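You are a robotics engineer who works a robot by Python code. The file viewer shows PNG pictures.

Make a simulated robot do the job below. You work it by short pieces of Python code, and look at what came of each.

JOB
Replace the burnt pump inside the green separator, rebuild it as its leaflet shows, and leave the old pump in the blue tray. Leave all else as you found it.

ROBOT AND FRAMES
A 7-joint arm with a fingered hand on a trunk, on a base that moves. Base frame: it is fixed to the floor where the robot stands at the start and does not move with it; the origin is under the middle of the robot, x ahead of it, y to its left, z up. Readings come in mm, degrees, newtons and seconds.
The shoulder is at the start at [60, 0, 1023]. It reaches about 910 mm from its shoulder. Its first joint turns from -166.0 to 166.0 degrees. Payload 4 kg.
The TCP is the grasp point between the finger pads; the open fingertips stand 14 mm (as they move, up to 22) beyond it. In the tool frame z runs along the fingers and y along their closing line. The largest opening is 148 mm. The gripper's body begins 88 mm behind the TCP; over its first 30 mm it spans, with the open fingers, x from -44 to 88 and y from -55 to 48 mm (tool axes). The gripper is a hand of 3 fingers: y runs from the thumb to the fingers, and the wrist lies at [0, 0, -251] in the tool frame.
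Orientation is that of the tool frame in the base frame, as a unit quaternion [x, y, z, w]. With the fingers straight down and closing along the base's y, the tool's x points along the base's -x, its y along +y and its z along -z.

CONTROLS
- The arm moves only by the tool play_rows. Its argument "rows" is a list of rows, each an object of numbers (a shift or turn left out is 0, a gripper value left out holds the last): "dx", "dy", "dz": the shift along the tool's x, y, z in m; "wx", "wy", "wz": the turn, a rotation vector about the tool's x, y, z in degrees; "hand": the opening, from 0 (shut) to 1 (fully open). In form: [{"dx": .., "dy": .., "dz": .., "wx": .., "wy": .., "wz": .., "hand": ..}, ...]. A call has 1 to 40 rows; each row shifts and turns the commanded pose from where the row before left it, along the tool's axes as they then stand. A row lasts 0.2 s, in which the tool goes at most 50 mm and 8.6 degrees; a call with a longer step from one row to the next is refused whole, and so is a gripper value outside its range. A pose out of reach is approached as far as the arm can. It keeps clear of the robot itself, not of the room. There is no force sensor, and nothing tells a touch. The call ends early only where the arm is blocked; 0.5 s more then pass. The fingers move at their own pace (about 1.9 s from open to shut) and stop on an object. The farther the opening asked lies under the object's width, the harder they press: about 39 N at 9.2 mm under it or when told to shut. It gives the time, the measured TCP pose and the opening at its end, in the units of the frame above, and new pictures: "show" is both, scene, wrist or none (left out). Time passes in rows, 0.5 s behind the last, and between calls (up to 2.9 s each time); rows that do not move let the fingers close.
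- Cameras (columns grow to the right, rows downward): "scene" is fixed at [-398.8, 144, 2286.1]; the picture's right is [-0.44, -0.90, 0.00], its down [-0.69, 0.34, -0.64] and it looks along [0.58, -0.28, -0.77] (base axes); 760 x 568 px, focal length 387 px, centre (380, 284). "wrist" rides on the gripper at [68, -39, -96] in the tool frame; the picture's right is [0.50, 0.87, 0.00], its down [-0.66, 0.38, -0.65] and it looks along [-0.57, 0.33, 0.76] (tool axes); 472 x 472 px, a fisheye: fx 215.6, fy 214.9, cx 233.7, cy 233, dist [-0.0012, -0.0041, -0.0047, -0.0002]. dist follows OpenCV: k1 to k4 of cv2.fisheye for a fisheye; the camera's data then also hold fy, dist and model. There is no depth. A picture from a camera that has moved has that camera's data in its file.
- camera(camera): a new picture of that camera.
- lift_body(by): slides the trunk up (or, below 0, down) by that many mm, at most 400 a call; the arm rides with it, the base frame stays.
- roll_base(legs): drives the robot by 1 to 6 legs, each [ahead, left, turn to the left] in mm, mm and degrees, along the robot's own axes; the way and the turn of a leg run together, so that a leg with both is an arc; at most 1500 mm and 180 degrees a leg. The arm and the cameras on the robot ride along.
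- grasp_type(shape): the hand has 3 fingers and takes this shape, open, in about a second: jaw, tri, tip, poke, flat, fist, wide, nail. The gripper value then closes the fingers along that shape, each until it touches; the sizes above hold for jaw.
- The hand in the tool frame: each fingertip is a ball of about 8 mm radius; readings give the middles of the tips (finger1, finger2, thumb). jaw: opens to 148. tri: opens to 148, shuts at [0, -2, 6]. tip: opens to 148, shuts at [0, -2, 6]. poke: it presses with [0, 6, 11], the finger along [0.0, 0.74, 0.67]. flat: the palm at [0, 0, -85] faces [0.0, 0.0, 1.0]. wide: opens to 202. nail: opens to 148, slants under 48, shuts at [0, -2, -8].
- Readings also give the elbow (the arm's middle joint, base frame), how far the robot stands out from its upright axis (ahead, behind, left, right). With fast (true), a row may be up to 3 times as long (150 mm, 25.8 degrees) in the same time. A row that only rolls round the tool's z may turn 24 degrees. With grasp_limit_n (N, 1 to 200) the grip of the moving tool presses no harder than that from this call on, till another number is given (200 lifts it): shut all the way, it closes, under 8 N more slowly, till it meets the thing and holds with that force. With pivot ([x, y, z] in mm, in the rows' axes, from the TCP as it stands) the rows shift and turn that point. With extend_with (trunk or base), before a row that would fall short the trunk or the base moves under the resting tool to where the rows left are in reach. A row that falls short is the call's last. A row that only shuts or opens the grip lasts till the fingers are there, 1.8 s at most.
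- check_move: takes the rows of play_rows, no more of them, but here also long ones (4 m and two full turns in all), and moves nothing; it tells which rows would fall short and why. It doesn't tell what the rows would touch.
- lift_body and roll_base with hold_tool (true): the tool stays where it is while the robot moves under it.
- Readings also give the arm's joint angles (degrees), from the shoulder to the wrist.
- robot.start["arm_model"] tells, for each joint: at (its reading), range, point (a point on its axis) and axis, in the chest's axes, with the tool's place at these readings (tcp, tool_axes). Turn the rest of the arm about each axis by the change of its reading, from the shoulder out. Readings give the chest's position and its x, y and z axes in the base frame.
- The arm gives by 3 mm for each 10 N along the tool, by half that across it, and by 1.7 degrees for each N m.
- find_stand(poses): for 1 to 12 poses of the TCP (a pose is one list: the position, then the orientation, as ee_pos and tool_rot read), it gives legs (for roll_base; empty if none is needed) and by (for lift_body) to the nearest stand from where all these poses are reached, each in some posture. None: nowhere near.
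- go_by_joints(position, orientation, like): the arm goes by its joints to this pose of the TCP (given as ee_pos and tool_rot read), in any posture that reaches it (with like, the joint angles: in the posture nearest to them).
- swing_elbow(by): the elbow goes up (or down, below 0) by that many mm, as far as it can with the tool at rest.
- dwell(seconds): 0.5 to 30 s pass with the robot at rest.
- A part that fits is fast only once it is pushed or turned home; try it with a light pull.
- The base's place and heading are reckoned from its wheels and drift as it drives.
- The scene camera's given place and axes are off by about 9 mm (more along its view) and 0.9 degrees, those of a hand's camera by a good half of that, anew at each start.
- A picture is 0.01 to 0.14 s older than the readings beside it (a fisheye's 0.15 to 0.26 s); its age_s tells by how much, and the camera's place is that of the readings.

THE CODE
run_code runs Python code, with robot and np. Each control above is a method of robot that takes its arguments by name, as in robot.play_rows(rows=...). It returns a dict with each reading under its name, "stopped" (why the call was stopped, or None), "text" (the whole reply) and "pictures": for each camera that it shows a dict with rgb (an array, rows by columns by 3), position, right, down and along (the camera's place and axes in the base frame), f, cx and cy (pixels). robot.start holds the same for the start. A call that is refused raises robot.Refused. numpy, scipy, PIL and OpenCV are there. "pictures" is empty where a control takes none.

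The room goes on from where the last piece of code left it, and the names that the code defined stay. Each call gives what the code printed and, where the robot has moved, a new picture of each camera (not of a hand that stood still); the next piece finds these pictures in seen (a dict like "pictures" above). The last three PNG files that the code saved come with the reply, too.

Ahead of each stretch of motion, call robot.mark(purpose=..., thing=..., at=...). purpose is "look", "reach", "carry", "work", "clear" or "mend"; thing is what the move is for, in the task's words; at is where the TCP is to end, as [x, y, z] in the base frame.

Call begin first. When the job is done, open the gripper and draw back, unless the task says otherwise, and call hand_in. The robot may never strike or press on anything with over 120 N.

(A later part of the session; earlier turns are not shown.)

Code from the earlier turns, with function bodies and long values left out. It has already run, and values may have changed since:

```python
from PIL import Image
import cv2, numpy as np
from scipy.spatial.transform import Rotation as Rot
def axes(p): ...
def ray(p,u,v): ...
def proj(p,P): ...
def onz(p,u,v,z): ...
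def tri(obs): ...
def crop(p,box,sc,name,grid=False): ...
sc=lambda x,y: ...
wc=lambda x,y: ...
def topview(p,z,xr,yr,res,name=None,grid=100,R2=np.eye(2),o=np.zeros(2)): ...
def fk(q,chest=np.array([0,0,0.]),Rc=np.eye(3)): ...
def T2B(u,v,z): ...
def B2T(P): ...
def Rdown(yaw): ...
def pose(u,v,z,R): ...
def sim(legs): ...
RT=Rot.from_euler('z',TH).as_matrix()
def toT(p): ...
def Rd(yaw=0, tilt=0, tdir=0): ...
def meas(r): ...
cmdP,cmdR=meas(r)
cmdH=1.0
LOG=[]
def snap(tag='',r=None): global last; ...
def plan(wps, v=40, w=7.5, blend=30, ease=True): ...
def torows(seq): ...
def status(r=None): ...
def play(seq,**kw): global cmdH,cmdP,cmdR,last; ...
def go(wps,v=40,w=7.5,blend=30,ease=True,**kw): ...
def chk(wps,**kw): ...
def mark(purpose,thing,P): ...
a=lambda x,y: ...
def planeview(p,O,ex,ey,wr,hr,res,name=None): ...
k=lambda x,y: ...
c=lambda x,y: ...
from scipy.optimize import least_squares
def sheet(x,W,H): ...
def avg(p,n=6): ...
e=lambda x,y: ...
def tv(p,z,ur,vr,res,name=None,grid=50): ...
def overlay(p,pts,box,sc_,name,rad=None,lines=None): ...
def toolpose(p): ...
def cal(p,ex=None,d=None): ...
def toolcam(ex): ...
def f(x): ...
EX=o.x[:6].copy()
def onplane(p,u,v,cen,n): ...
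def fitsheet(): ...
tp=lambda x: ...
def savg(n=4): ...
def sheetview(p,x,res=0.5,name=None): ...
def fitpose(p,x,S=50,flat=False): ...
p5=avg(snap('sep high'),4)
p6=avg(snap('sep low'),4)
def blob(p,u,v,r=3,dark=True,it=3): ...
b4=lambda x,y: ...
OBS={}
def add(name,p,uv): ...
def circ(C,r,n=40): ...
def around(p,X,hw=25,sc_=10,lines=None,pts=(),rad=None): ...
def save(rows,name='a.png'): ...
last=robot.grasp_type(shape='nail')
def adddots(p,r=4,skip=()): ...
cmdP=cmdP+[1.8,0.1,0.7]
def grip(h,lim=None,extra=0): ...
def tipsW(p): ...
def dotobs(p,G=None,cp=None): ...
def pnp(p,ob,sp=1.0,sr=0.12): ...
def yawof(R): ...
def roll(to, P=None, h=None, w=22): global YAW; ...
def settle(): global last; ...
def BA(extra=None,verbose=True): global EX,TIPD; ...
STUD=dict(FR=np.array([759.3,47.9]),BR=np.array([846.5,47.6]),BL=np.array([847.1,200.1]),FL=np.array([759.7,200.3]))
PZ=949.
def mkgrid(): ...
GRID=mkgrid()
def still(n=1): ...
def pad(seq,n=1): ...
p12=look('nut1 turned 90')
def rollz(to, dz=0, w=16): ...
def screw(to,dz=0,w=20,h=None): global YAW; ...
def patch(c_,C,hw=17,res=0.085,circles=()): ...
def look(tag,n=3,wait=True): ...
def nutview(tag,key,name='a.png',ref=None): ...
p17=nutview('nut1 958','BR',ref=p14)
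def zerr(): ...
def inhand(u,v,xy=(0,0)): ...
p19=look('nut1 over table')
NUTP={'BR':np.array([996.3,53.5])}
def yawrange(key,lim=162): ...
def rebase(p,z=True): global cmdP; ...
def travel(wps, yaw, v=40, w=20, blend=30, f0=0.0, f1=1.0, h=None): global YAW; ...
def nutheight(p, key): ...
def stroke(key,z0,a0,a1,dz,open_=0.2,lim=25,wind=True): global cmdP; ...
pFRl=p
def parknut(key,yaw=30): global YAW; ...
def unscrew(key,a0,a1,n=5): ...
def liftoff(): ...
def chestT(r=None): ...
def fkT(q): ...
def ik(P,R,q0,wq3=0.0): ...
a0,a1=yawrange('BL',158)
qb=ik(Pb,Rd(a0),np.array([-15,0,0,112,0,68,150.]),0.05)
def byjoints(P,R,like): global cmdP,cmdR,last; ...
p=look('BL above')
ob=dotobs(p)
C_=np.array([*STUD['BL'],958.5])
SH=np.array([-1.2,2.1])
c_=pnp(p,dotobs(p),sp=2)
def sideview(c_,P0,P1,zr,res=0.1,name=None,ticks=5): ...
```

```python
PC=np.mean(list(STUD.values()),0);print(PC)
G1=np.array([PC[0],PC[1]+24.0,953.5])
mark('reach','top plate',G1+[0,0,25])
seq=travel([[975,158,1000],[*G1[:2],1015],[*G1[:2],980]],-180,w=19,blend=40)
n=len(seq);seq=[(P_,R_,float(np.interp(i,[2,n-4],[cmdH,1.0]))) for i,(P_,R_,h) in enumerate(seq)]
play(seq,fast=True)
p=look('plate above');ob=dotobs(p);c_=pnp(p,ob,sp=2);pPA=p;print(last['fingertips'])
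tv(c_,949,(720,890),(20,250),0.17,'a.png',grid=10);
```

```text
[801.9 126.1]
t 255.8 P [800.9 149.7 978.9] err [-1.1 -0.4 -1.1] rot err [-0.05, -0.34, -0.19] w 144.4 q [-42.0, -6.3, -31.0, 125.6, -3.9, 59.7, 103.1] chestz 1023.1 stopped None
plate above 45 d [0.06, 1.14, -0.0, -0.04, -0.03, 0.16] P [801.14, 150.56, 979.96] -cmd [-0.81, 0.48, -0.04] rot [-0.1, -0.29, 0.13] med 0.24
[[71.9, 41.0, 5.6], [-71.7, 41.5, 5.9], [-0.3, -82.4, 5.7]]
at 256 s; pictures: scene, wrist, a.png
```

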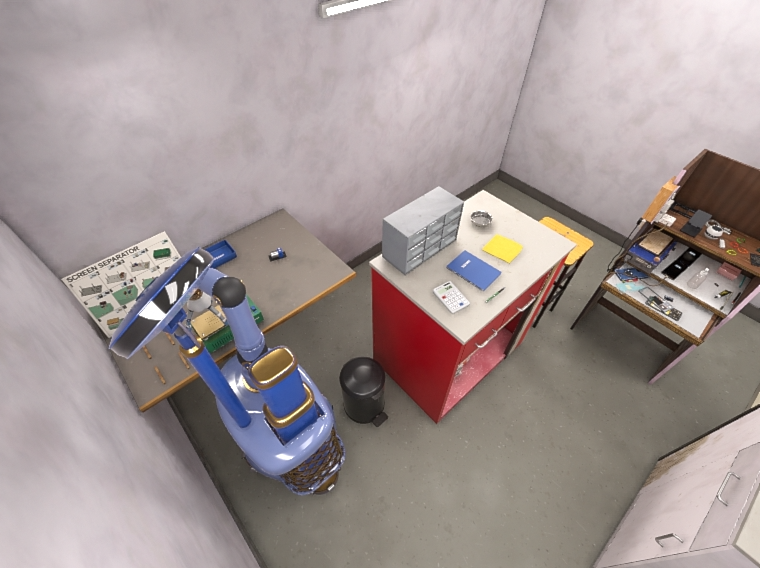

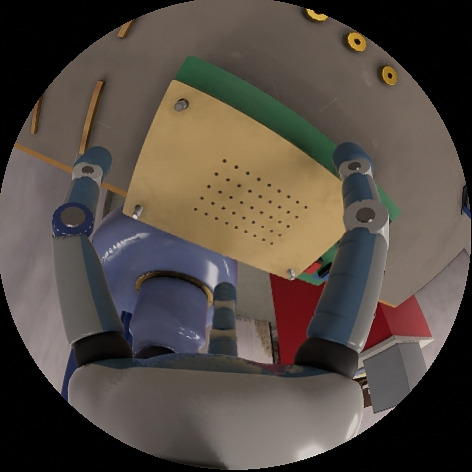

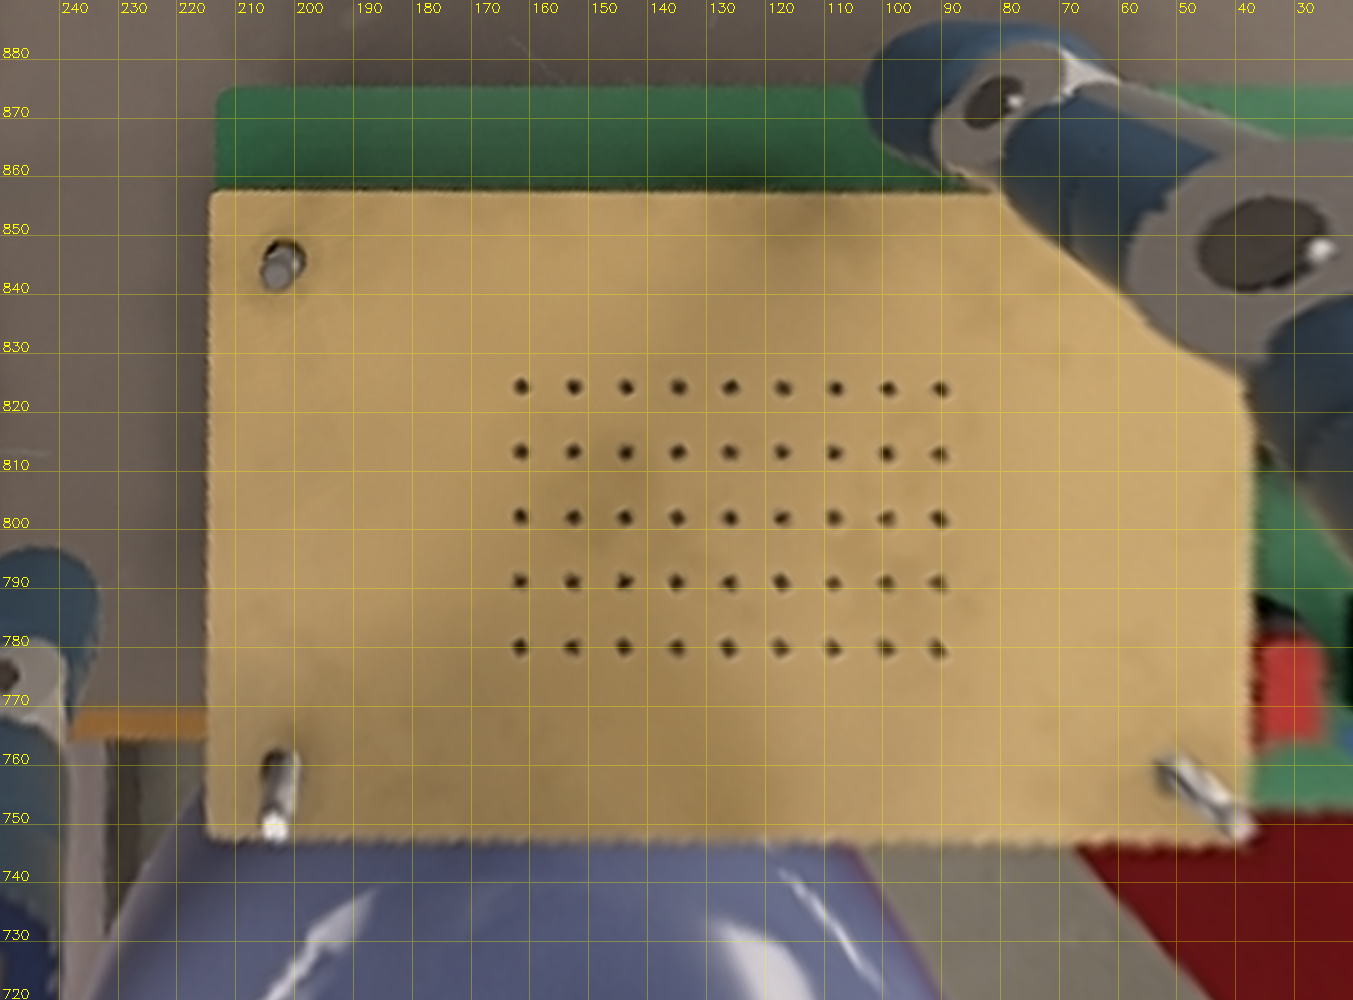

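```python
rebase(p)
mark('reach','top plate',G1)
go([(G1,)],v=10)
grip(0,20)
p=look('plate grip');c_=pnp(p,dotobs(p),sp=2);pPG=p;print(last['fingertips'])
overlay(c_,tipsW(p),(60,80,400,320),4,'a.png',rad=8);
```

```text
t 257.4 P [803.2 149.5 954. ] err [ 1.3 -0.6  0.5] rot err [-0.05, -0.34, -0.07] w 146.3 q [-41.4, -3.6, -31.7, 128.4, -2.4, 54.6, 101.1] chestz 1023.1 stopped None
t 258.9 P [802.9 150.1 954.5] err [0.9 0.1 1. ] rot err [0.08, -0.24, -0.07] w 126.5 q [-41.4, -3.7, -31.6, 128.4, -2.3, 54.6, 101.1] chestz 1023.1 stopped None
tips [[61.5, 33.9, 7.0], [-61.3, 32.9, 6.2], [-0.1, -70.5, 6.5]] r [70.2 69.6 70.5] mid [ 0.  -1.2  6.6]
plate grip 45 d [0.33, 1.04, 1.44, -0.09, -0.01, 0.19] P [801.76, 150.17, 954.18] -cmd [-0.19, 0.1, 0.68] rot [-0.06, -0.32, 0.21] med 0.21
[[61.5, 33.9, 7.0], [-61.3, 32.9, 6.2], [-0.1, -70.5, 6.5]]
at 259 s; pictures: scene, wrist, a.png
```

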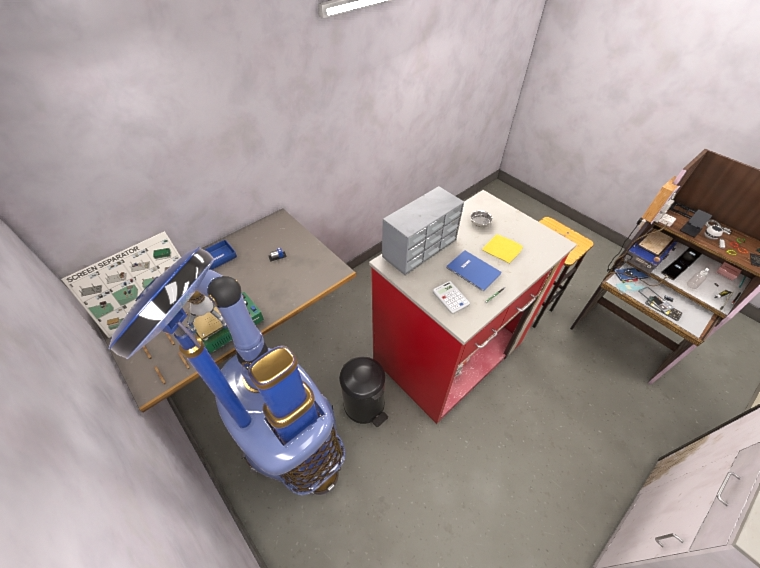

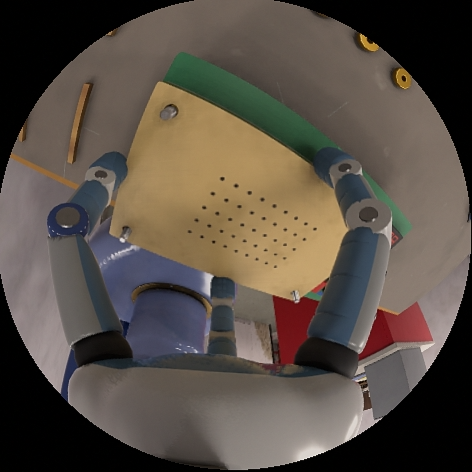

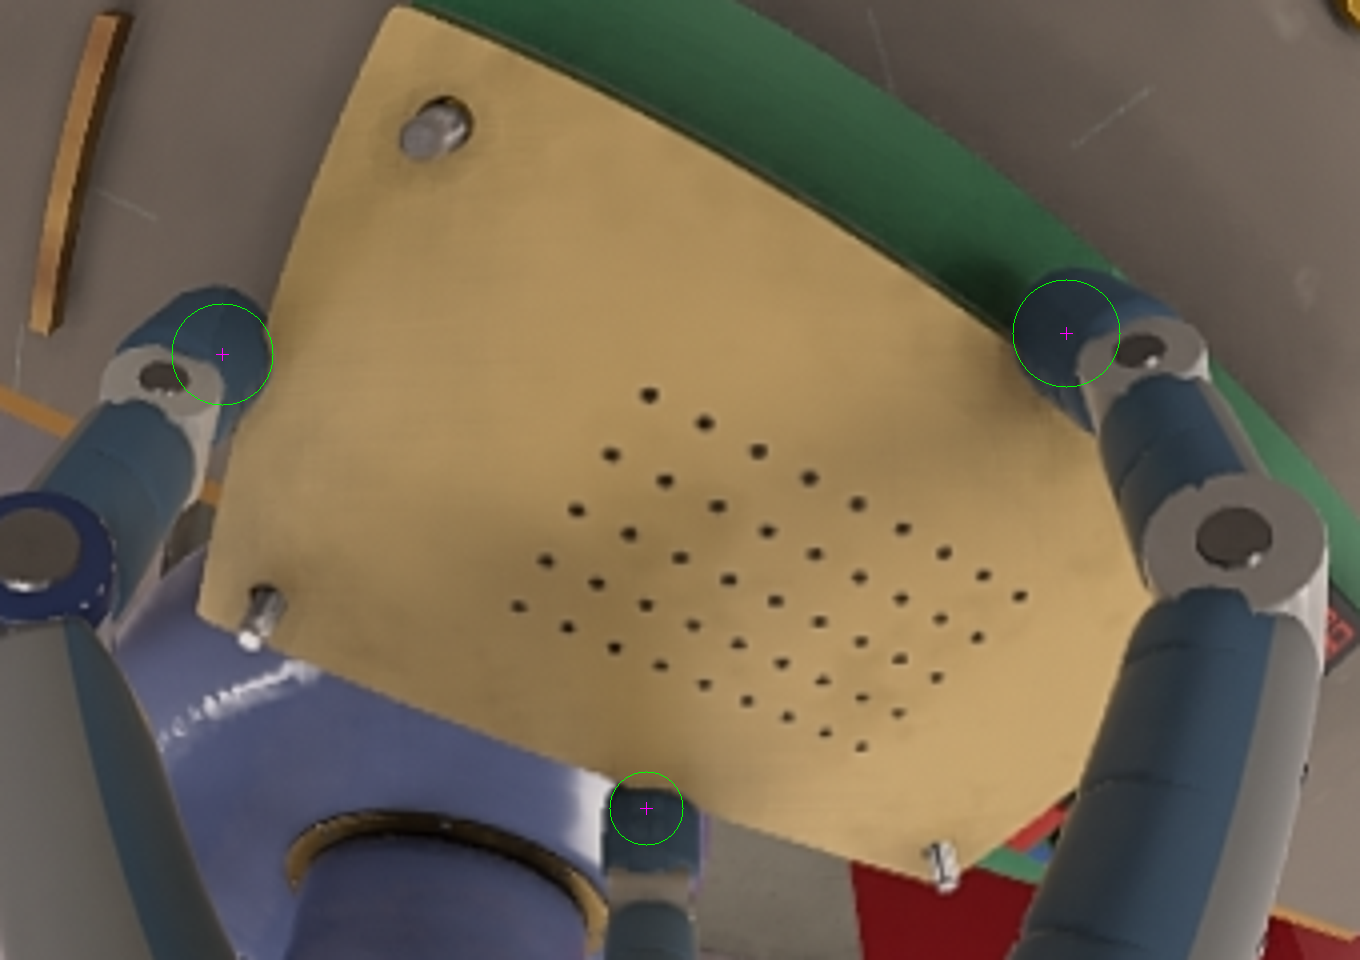

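```python
GL={k_:X-np.array([*PC,PZ]) for k_,X in GRID.items()}   # plate-local dots
def platepose(p,T0):
    # pose of the top plate in the tool frame from its dots; T0=(t,R)
    tc=toolcam(EX);tc['rgb']=p['rgb'];t,R=T0
    for it in range(2):
        G={k_:t+R@X for k_,X in GL.items()};ob=dotobs(p,G,tc);Xl=np.array([R.T@(o[0]-t) for o in ob]);U=np.array([o[1] for o in ob])
        f=lambda d:(proj(tc,t+d[:3]+Xl@(Rot.from_rotvec(d[3:],degrees=True).as_matrix()@R).T)-U).ravel()
        o=least_squares(f,np.zeros(6),loss='cauchy',f_scale=0.4);t=t+o.x[:3];R=Rot.from_rotvec(o.x[3:],degrees=True).as_matrix()@R
    print('plate in tool',len(ob),np.round(t,2).tolist(),np.round(Rot.from_matrix(R@Rd(-180)).as_rotvec(degrees=True),2).tolist(),'med',np.round(np.median(abs(o.fun)),2));return t,R
c_=cal(pPG);T0=(c_['R'].T@(np.array([*PC,PZ])-c_['P']),c_['R'].T);T0=platepose(pPG,T0)
mark('carry','top plate',cmdP+[0,0,25])
go([(cmdP+[0,0,25],)],v=6)
p=look('plate lifted');T1=platepose(p,T0);print(last['fingertips']);pPL=p
crop(p,(40,20,440,340),3.5,'a.png');
```

```text
plate in tool 45 [0.12, 24.06, 5.14] [0.22, -0.34, 0.29] med 0.05
t 261.0 P [801.7 149.7 977.2] err [-0.2 -0.3 -1.3] rot err [-0.1, 0.13, 0.17] w 125.5 q [-41.3, -5.8, -30.6, 125.5, -3.5, 59.6, 102.3] chestz 1023.1 stopped None
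plate in tool 45 [0.71, 26.13, 5.97] [0.36, -0.33, -0.08] med 0.06
[[61.3, 35.5, 7.1], [-60.0, 33.9, 5.8], [0.7, -69.2, 7.9]]
at 261 s; pictures: scene, wrist, a.png
```

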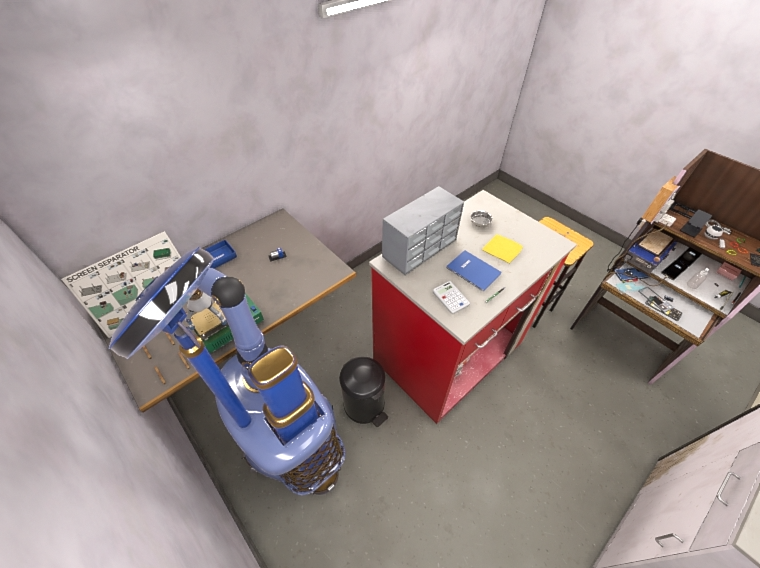

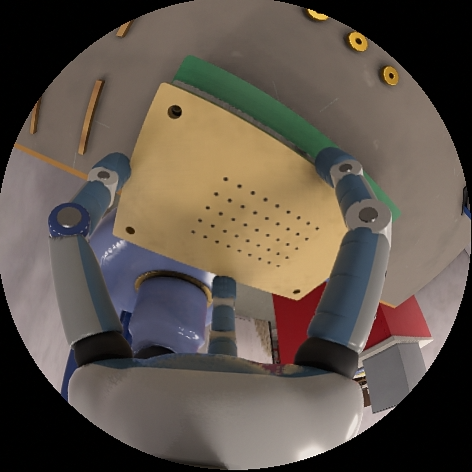

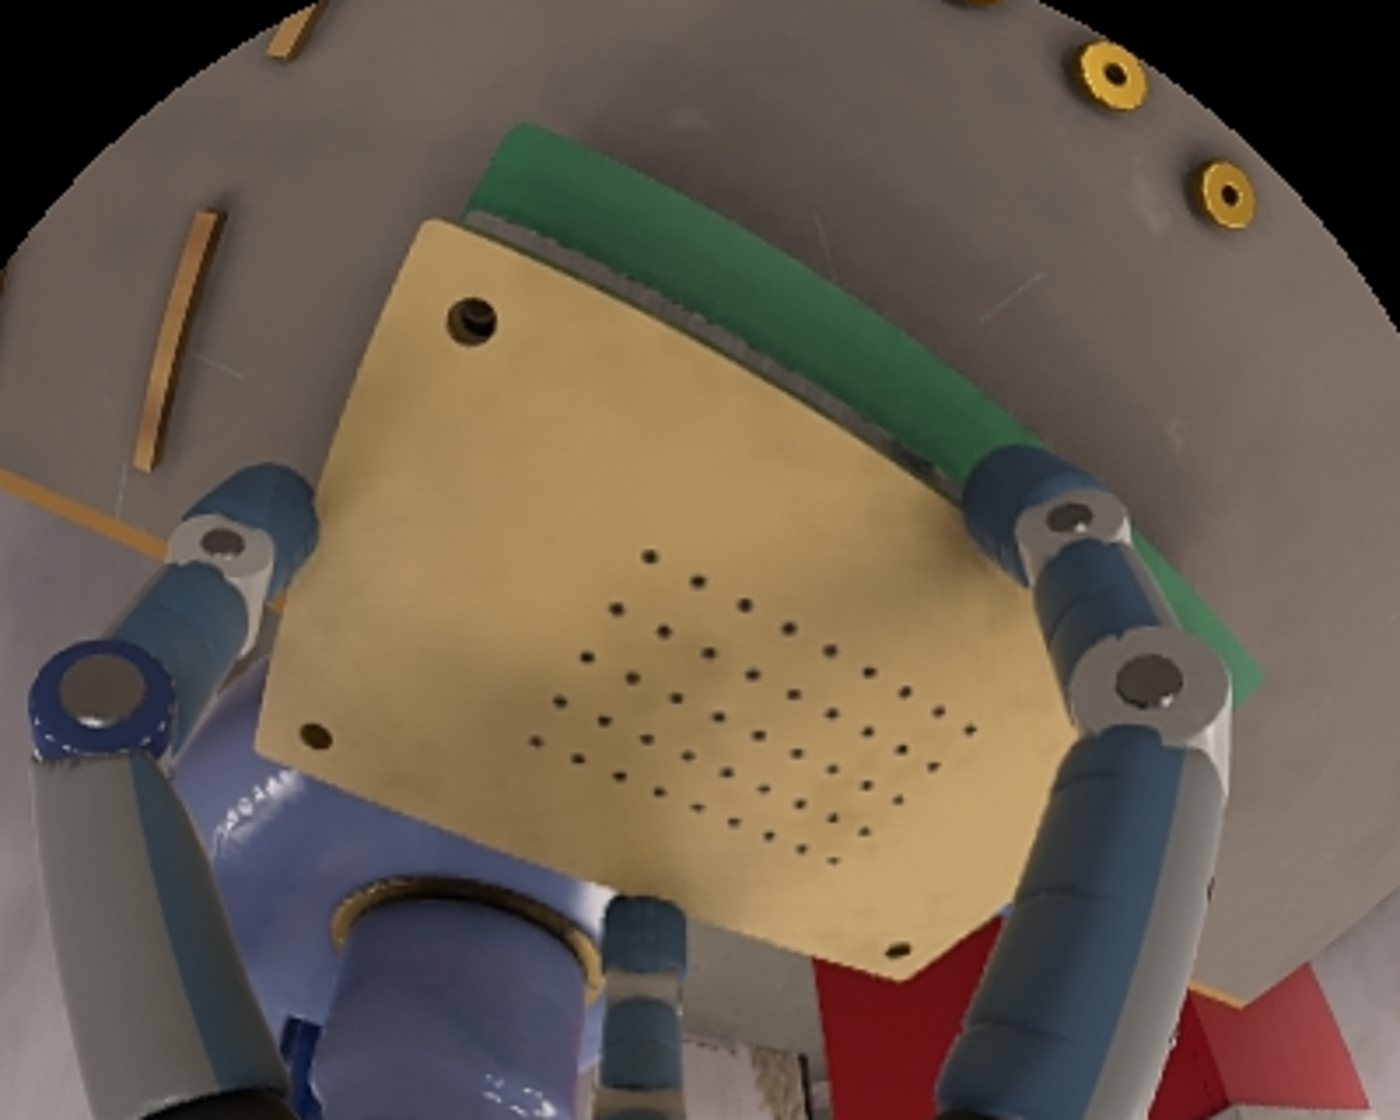

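```python
g_=lambda x,y:(40+x/3.5-.5,20+y/3.5-.5)
cl=cal(pPL);c6=cal(p6);c5=cal(p5)
for uv,n in [((144,470),'st1a'),((208,211),'st1b'),((280,56),'st2a')]:
    print(n,tri([(cl,*g_(*uv))]+[(cal(q),u,v) for q,u,v in OBS[n]]))
save([tv(cal(q),857,(700,1010),(270,450),0.35,grid=20) for q in (p5,p6,[x for x in LOG if x['tag']=='BL above'][0])])
```

```text
st1a (array([726.7, 312.3, 859.5]), [array([-0., -0.]), array([0. , 0.1]), array([-0. , -0.1])])
st1b (array([821.5, 312.5, 857.3]), [array([1.2, 0.4]), array([0.4, 0.1]), array([0.6, 0. ])])
st2a (array([874.9, 312.4, 856.5]), [array([0.2, 0.4]), array([0.5, 0.1]), array([-0.3,  0.1])])
at 261 s; pictures: a.png
```

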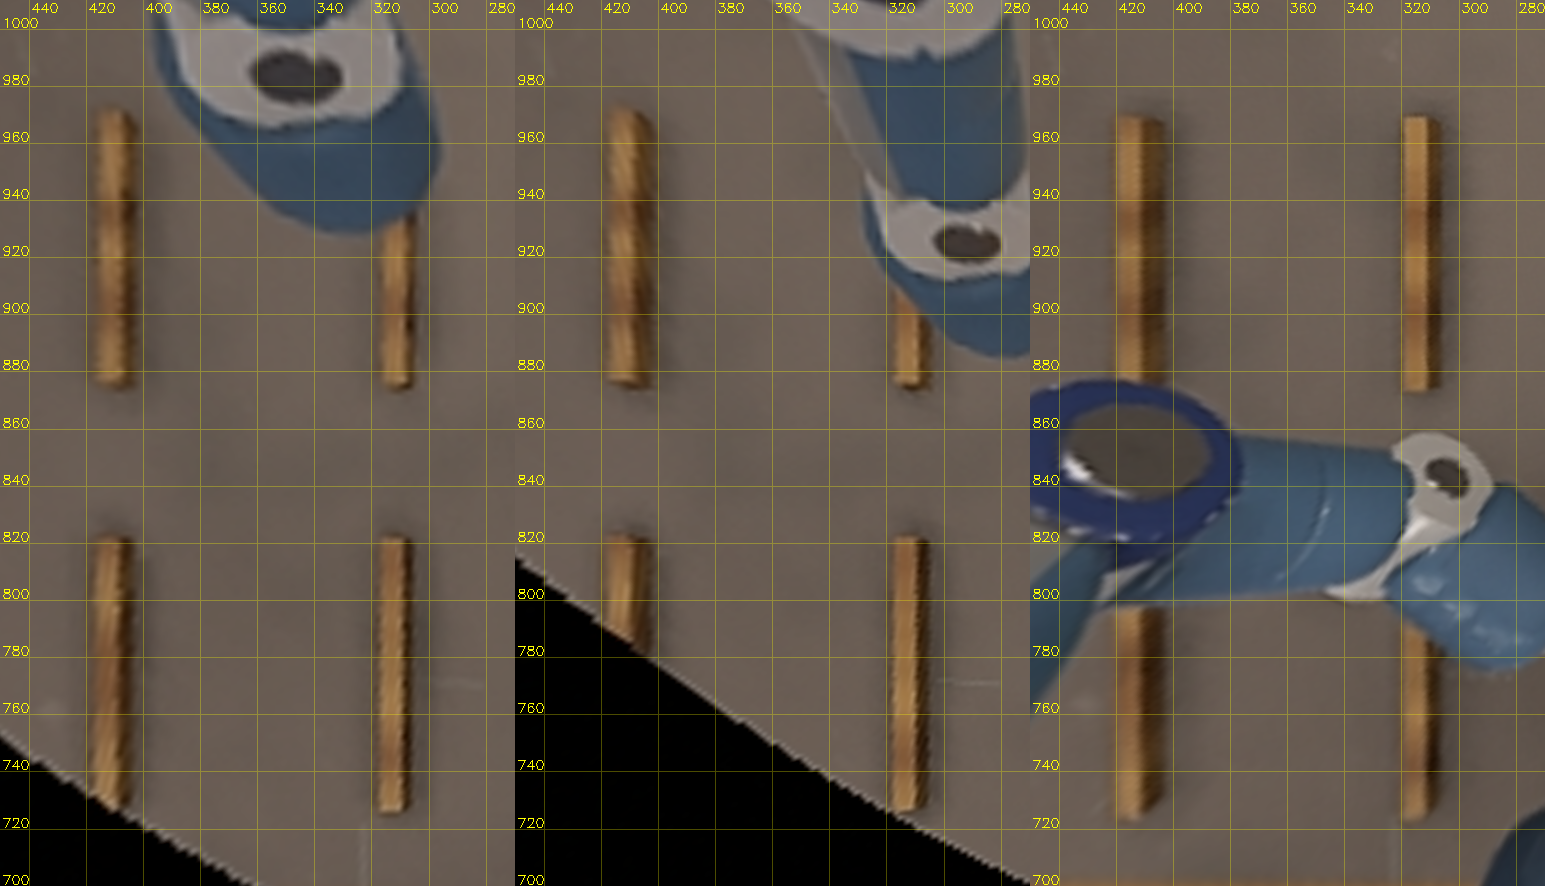

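```python
RESTF=np.array([922.5,363.]);RESTN=np.array([774.,363.])
Q=np.array([RESTF[0],RESTF[1]+26,869.5])
mark('carry','top plate',Q)
go([([830,230,985],),([*Q[:2],975],),([*Q[:2],882],)],v=32,blend=45)
p=look('plate over rest',1);T2=platepose(p,T1);print(rebase(p))
go([(Q,)],v=5)
p=look('plate on rest',1);T2=platepose(p,T1);print(cal(p)['P'],last['fingertips'])
```

```text
t 264.7 P [923.  388.7 881. ] err [ 0.5 -0.3 -1. ] rot err [-0.21, 0.14, 0.17] w 33.1 q [-49.3, 36.0, -21.6, 89.1, 14.7, 58.0, 113.4] chestz 1023.0 stopped None
plate in tool 4 [-5.43, 30.18, 9.68] [3.0, 10.67, 1.13] med 0.03
[-0.1 -0.3 -0.9]
t 266.7 P [923.4 389.4 869.5] err [ 0.9  0.4 -0. ] rot err [-0.21, 0.14, 0.17] w 21.8 q [-49.2, 36.9, -21.3, 89.8, 15.0, 56.4, 113.1] chestz 1023.0 stopped None
plate in tool 6 [2.84, 23.78, 1.73] [0.9, 1.71, -0.99] med 0.03
[923.5 389.5 869.7] [[6.8, -1.5, -7.9], [-5.3, -0.2, -8.0], [0.1, -28.1, -9.1]]
at 267 s; pictures: scene, wrist
```

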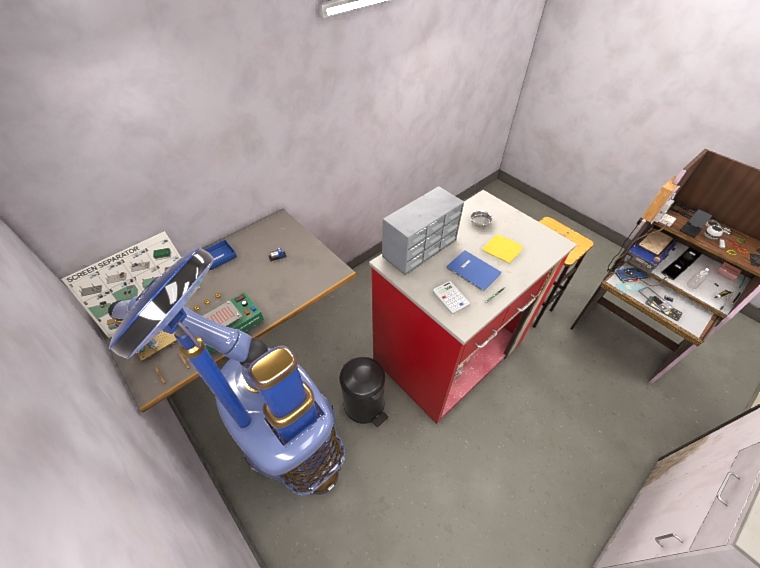

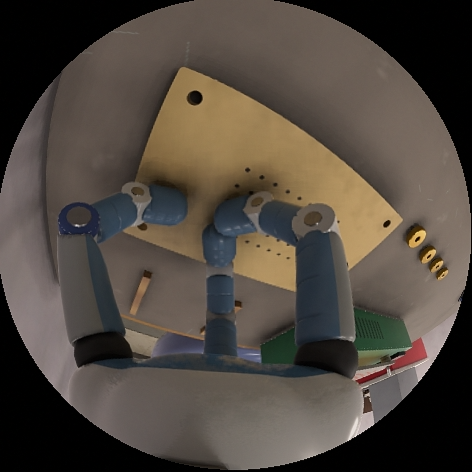

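```python
pa,pb=LOG[-2],LOG[-1];print(pa['tips'],pb['tips'])
save([np.array(Image.fromarray(q['rgb']).resize((850,850),Image.BICUBIC)) for q in (pa,pb)])
save([tv(cal(q),864,(780,1060),(220,520),0.4,grid=20) for q in (pa,pb)],'b.png')
crop(savg(),(110,280,240,400),8,'c.png');
```

```text
[[  6.6   3.9  -6.8]
 [ -7.4   4.1  -7.6]
 [  0.1 -33.8  -4.8]] [[  6.8  -1.5  -7.9]
 [ -5.3  -0.2  -8. ]
 [  0.1 -28.1  -9.1]]
at 268 s; pictures: a.png, b.png, c.png
```

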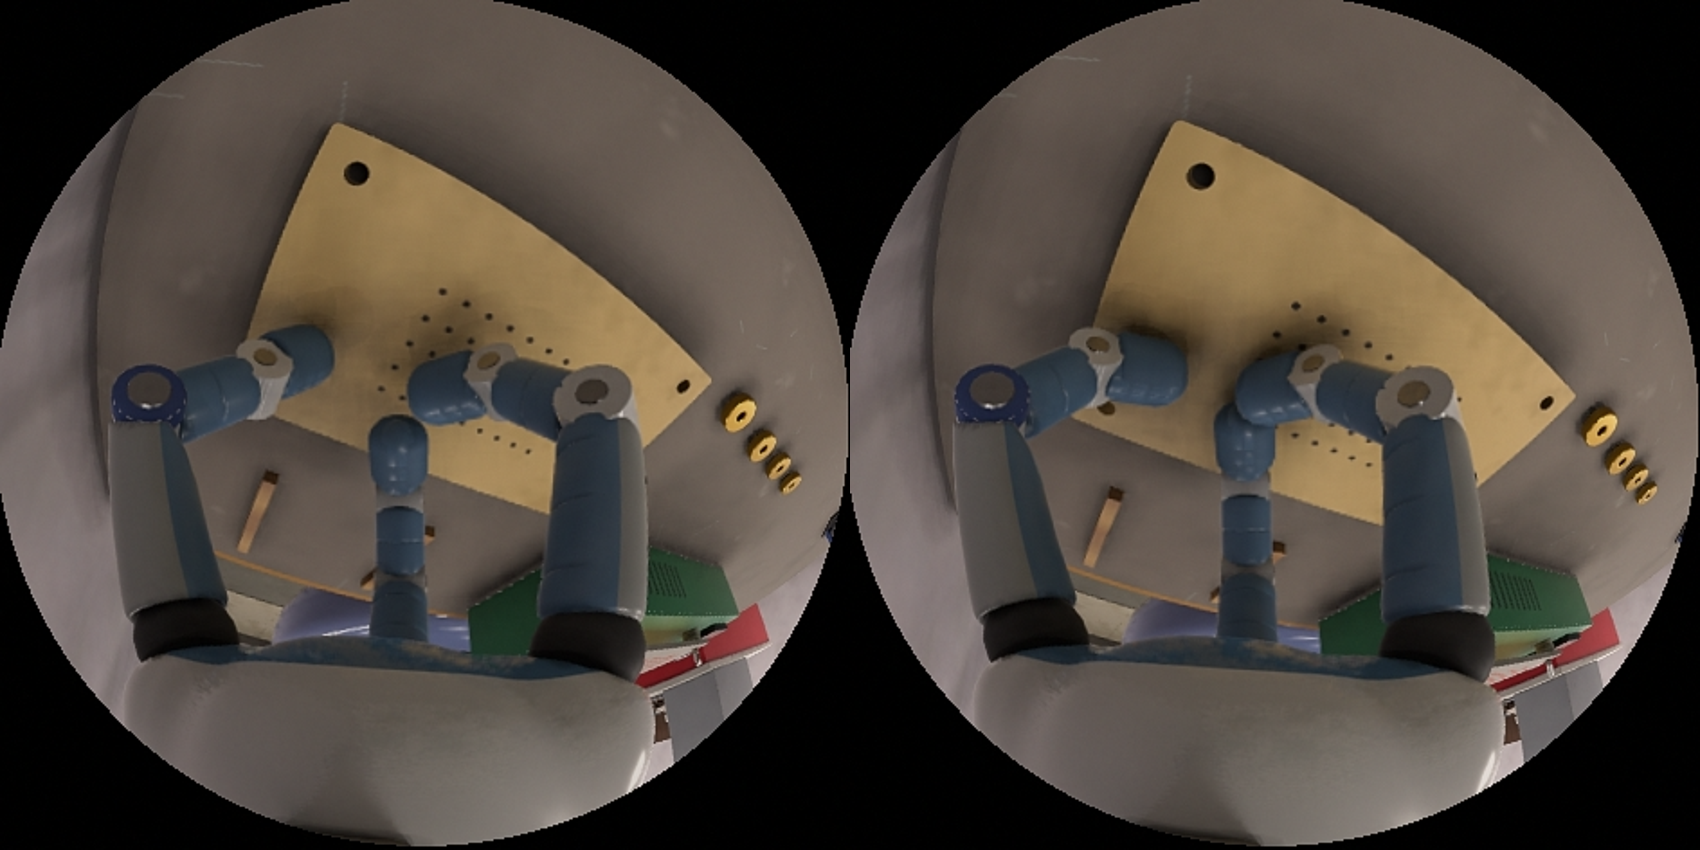

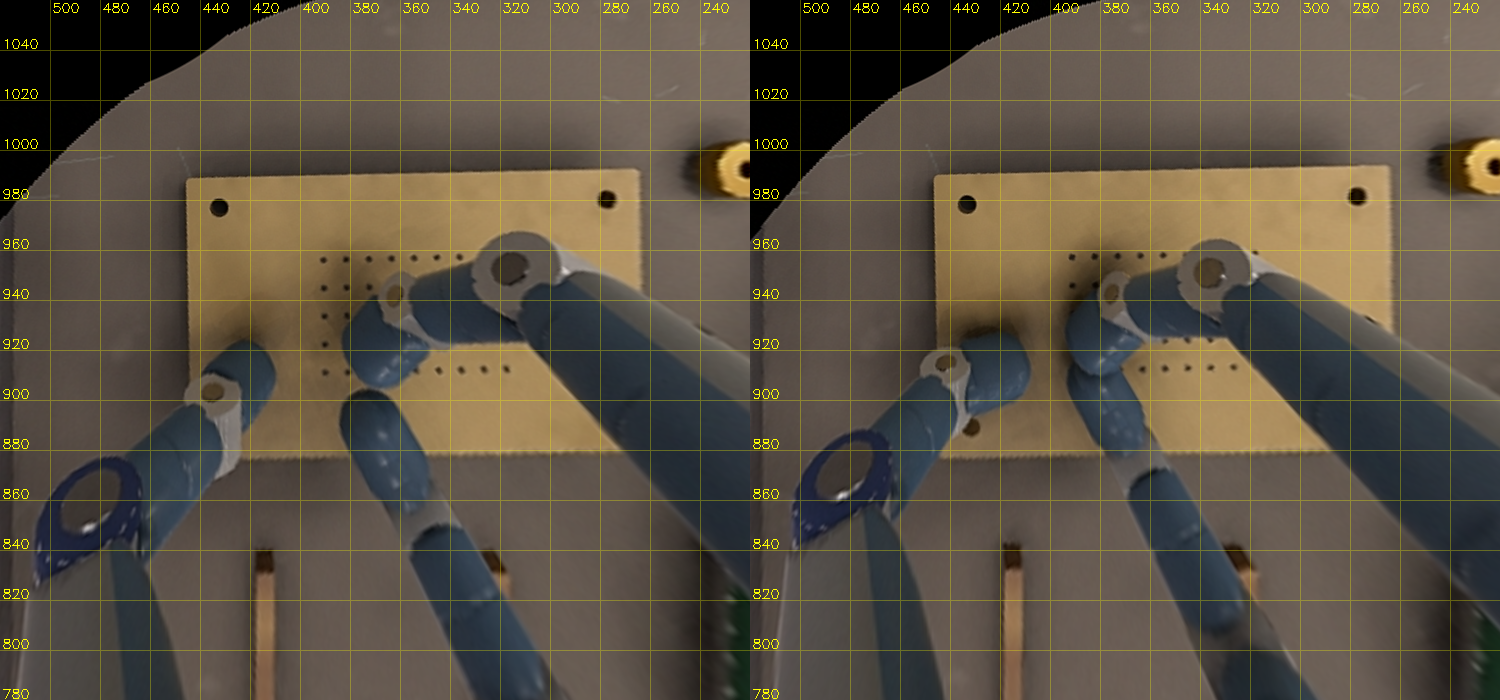

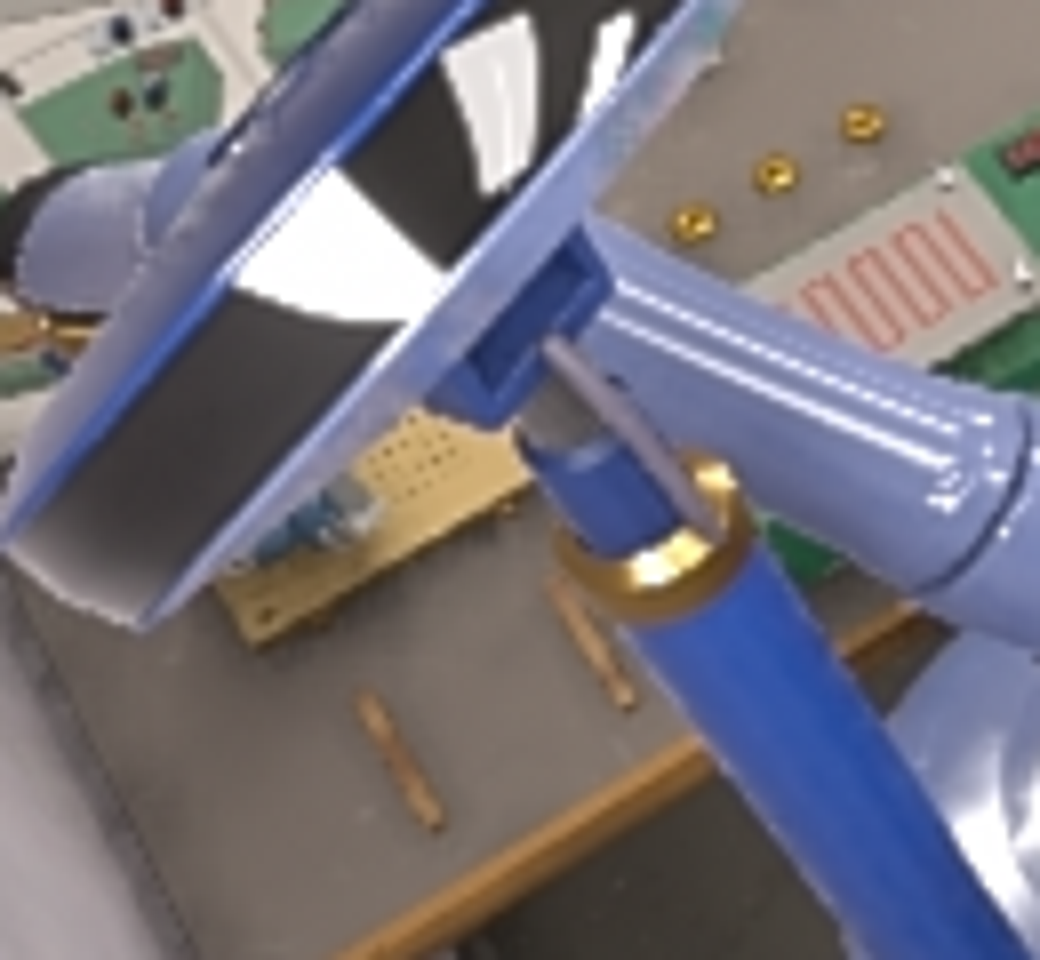

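```python
tc=toolcam(EX)
def thumbview(p,x0=0,name=None):
    q=dict(tc);q['rgb']=p['rgb']
    im=np.ascontiguousarray(planeview(q,np.array([x0,0,0.]),np.array([0,1,0.]),np.array([0,0,-1.]),(-115,5),(-30,80),0.2));im=(255*(im/255.)**0.7).astype(np.uint8)
    for y in range(-110,1,10): cv2.putText(im,str(y),(int((y+115)/.2)-10,12),0,0.35,(255,255,0),1);cv2.line(im,(int((y+115)/.2),15),(int((y+115)/.2),25),(255,255,0),1)
    for z in range(-70,30,10): cv2.putText(im,str(z),(2,int((80+z)/.2)+4),0,0.35,(255,255,0),1)
    t=p['tips'][2];cv2.circle(im,(int((t[1]+115)/.2),int((80+t[2])/.2)),40,(0,255,0),1);return im
save([[thumbview(q,0) for q in (pPA,pPG,p19)],[thumbview(q,9) for q in (pPA,pPG,p19)]])
```

```text
at 268 s; pictures: a.png
```

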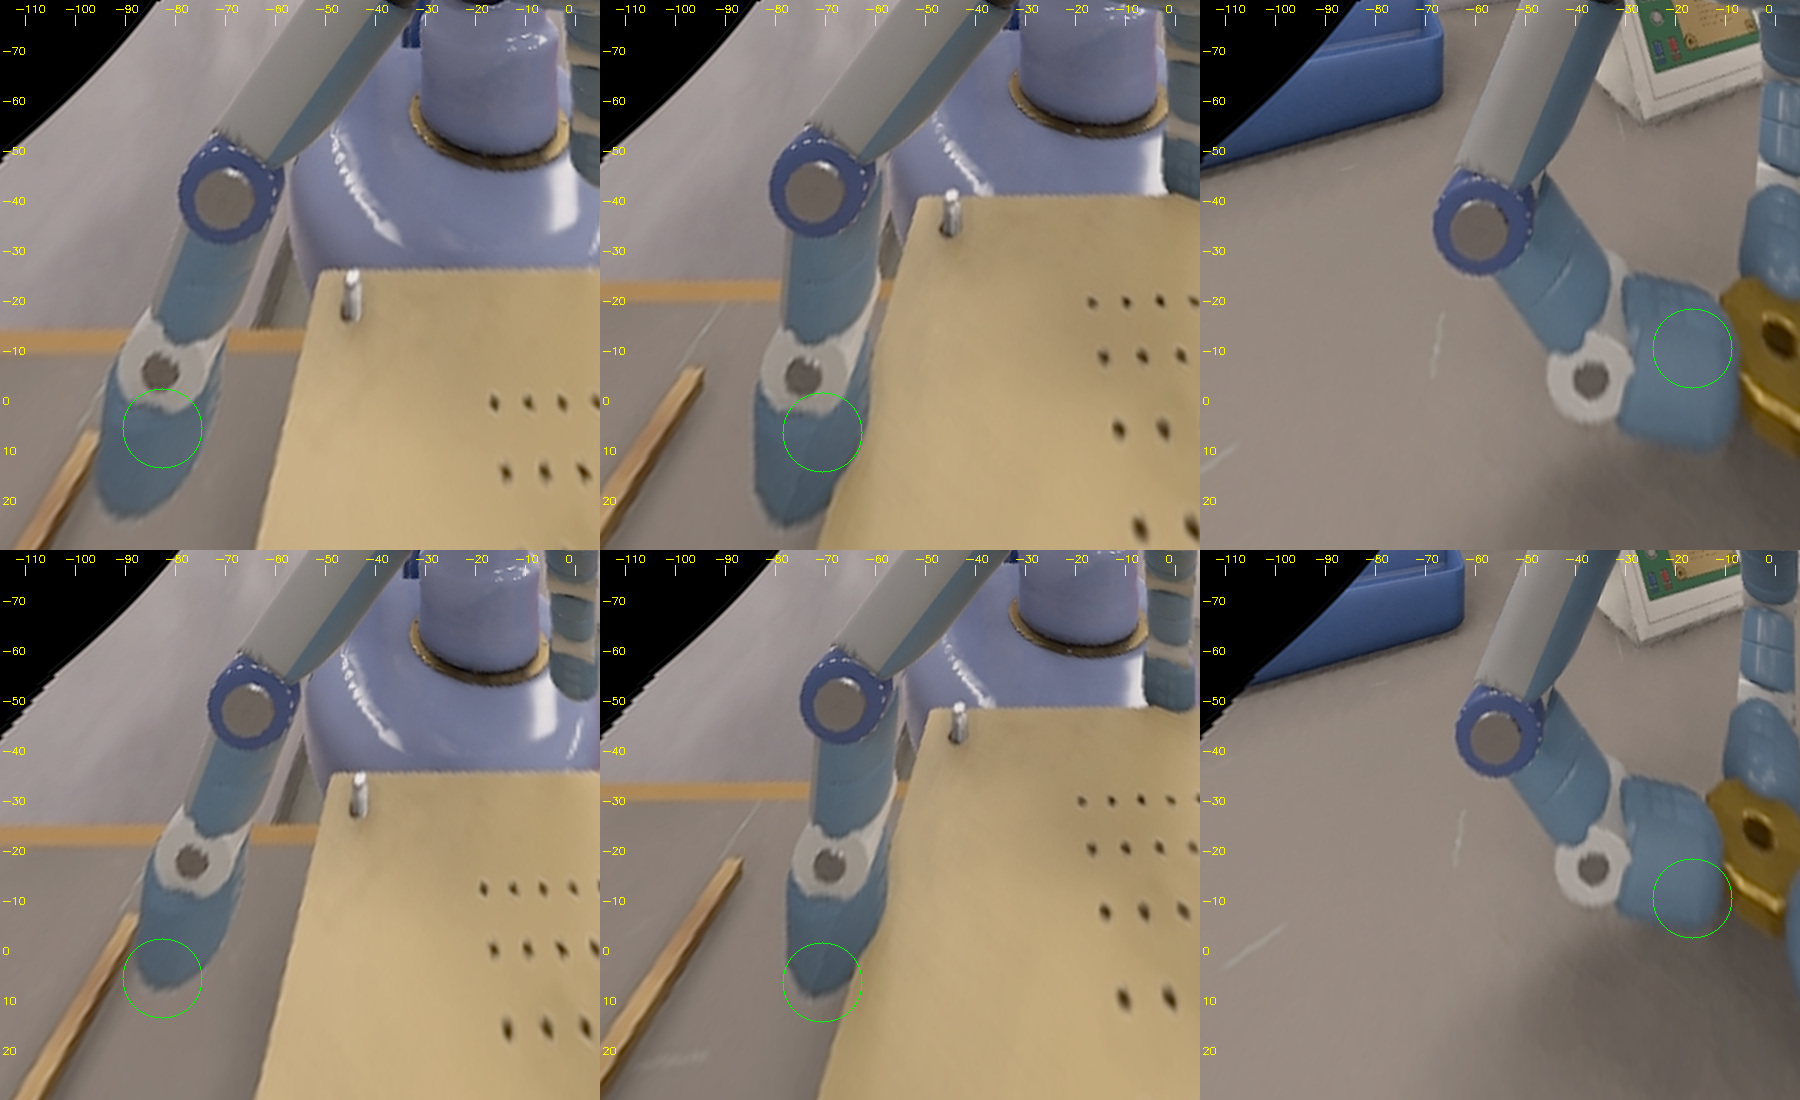

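```python
G2=np.array([PC[0],PC[1]+24.0,943.0])
mark('clear','top plate',cmdP+[0,0,60])
go([(cmdP+[0,0,25],None,0.3),(cmdP+[0,0,90],None,1.0)],v=22)
pTP=look('top plate on rest');print(last['fingertips'])
mark('reach','heater plate',G2+[0,0,35])
go([([880,290,1005],),([*G2[:2],1000],),([*G2[:2],978],)],v=38,blend=30)
p=look('heater above');pHA=p
tv(cal(pTP),866,(860,1010),(250,460),0.2,'b.png',grid=10);tv(cal(p),942,(720,890),(20,250),0.17,'a.png',grid=10);
```

```text
t 270.1 P [922.  388.8 958. ] err [-0.5 -0.2 -1.5] rot err [-0.21, 0.14, 0.17] w 59.7 q [-50.0, 30.8, -22.9, 82.9, 12.2, 68.9, 115.3] chestz 1023.0 stopped None
[[64.1, 37.0, 6.0], [-64.6, 37.0, 6.0], [0.0, -73.3, 7.1]]
t 273.1 P [802.3 149.9 979.8] err [ 0.3 -0.2  1.8] rot err [-0.21, 0.14, 0.17] w 145.0 q [-42.1, -6.1, -31.1, 125.3, -3.9, 60.2, 102.9] chestz 1023.0 stopped None
at 274 s; pictures: scene, wrist, b.png, a.png
```

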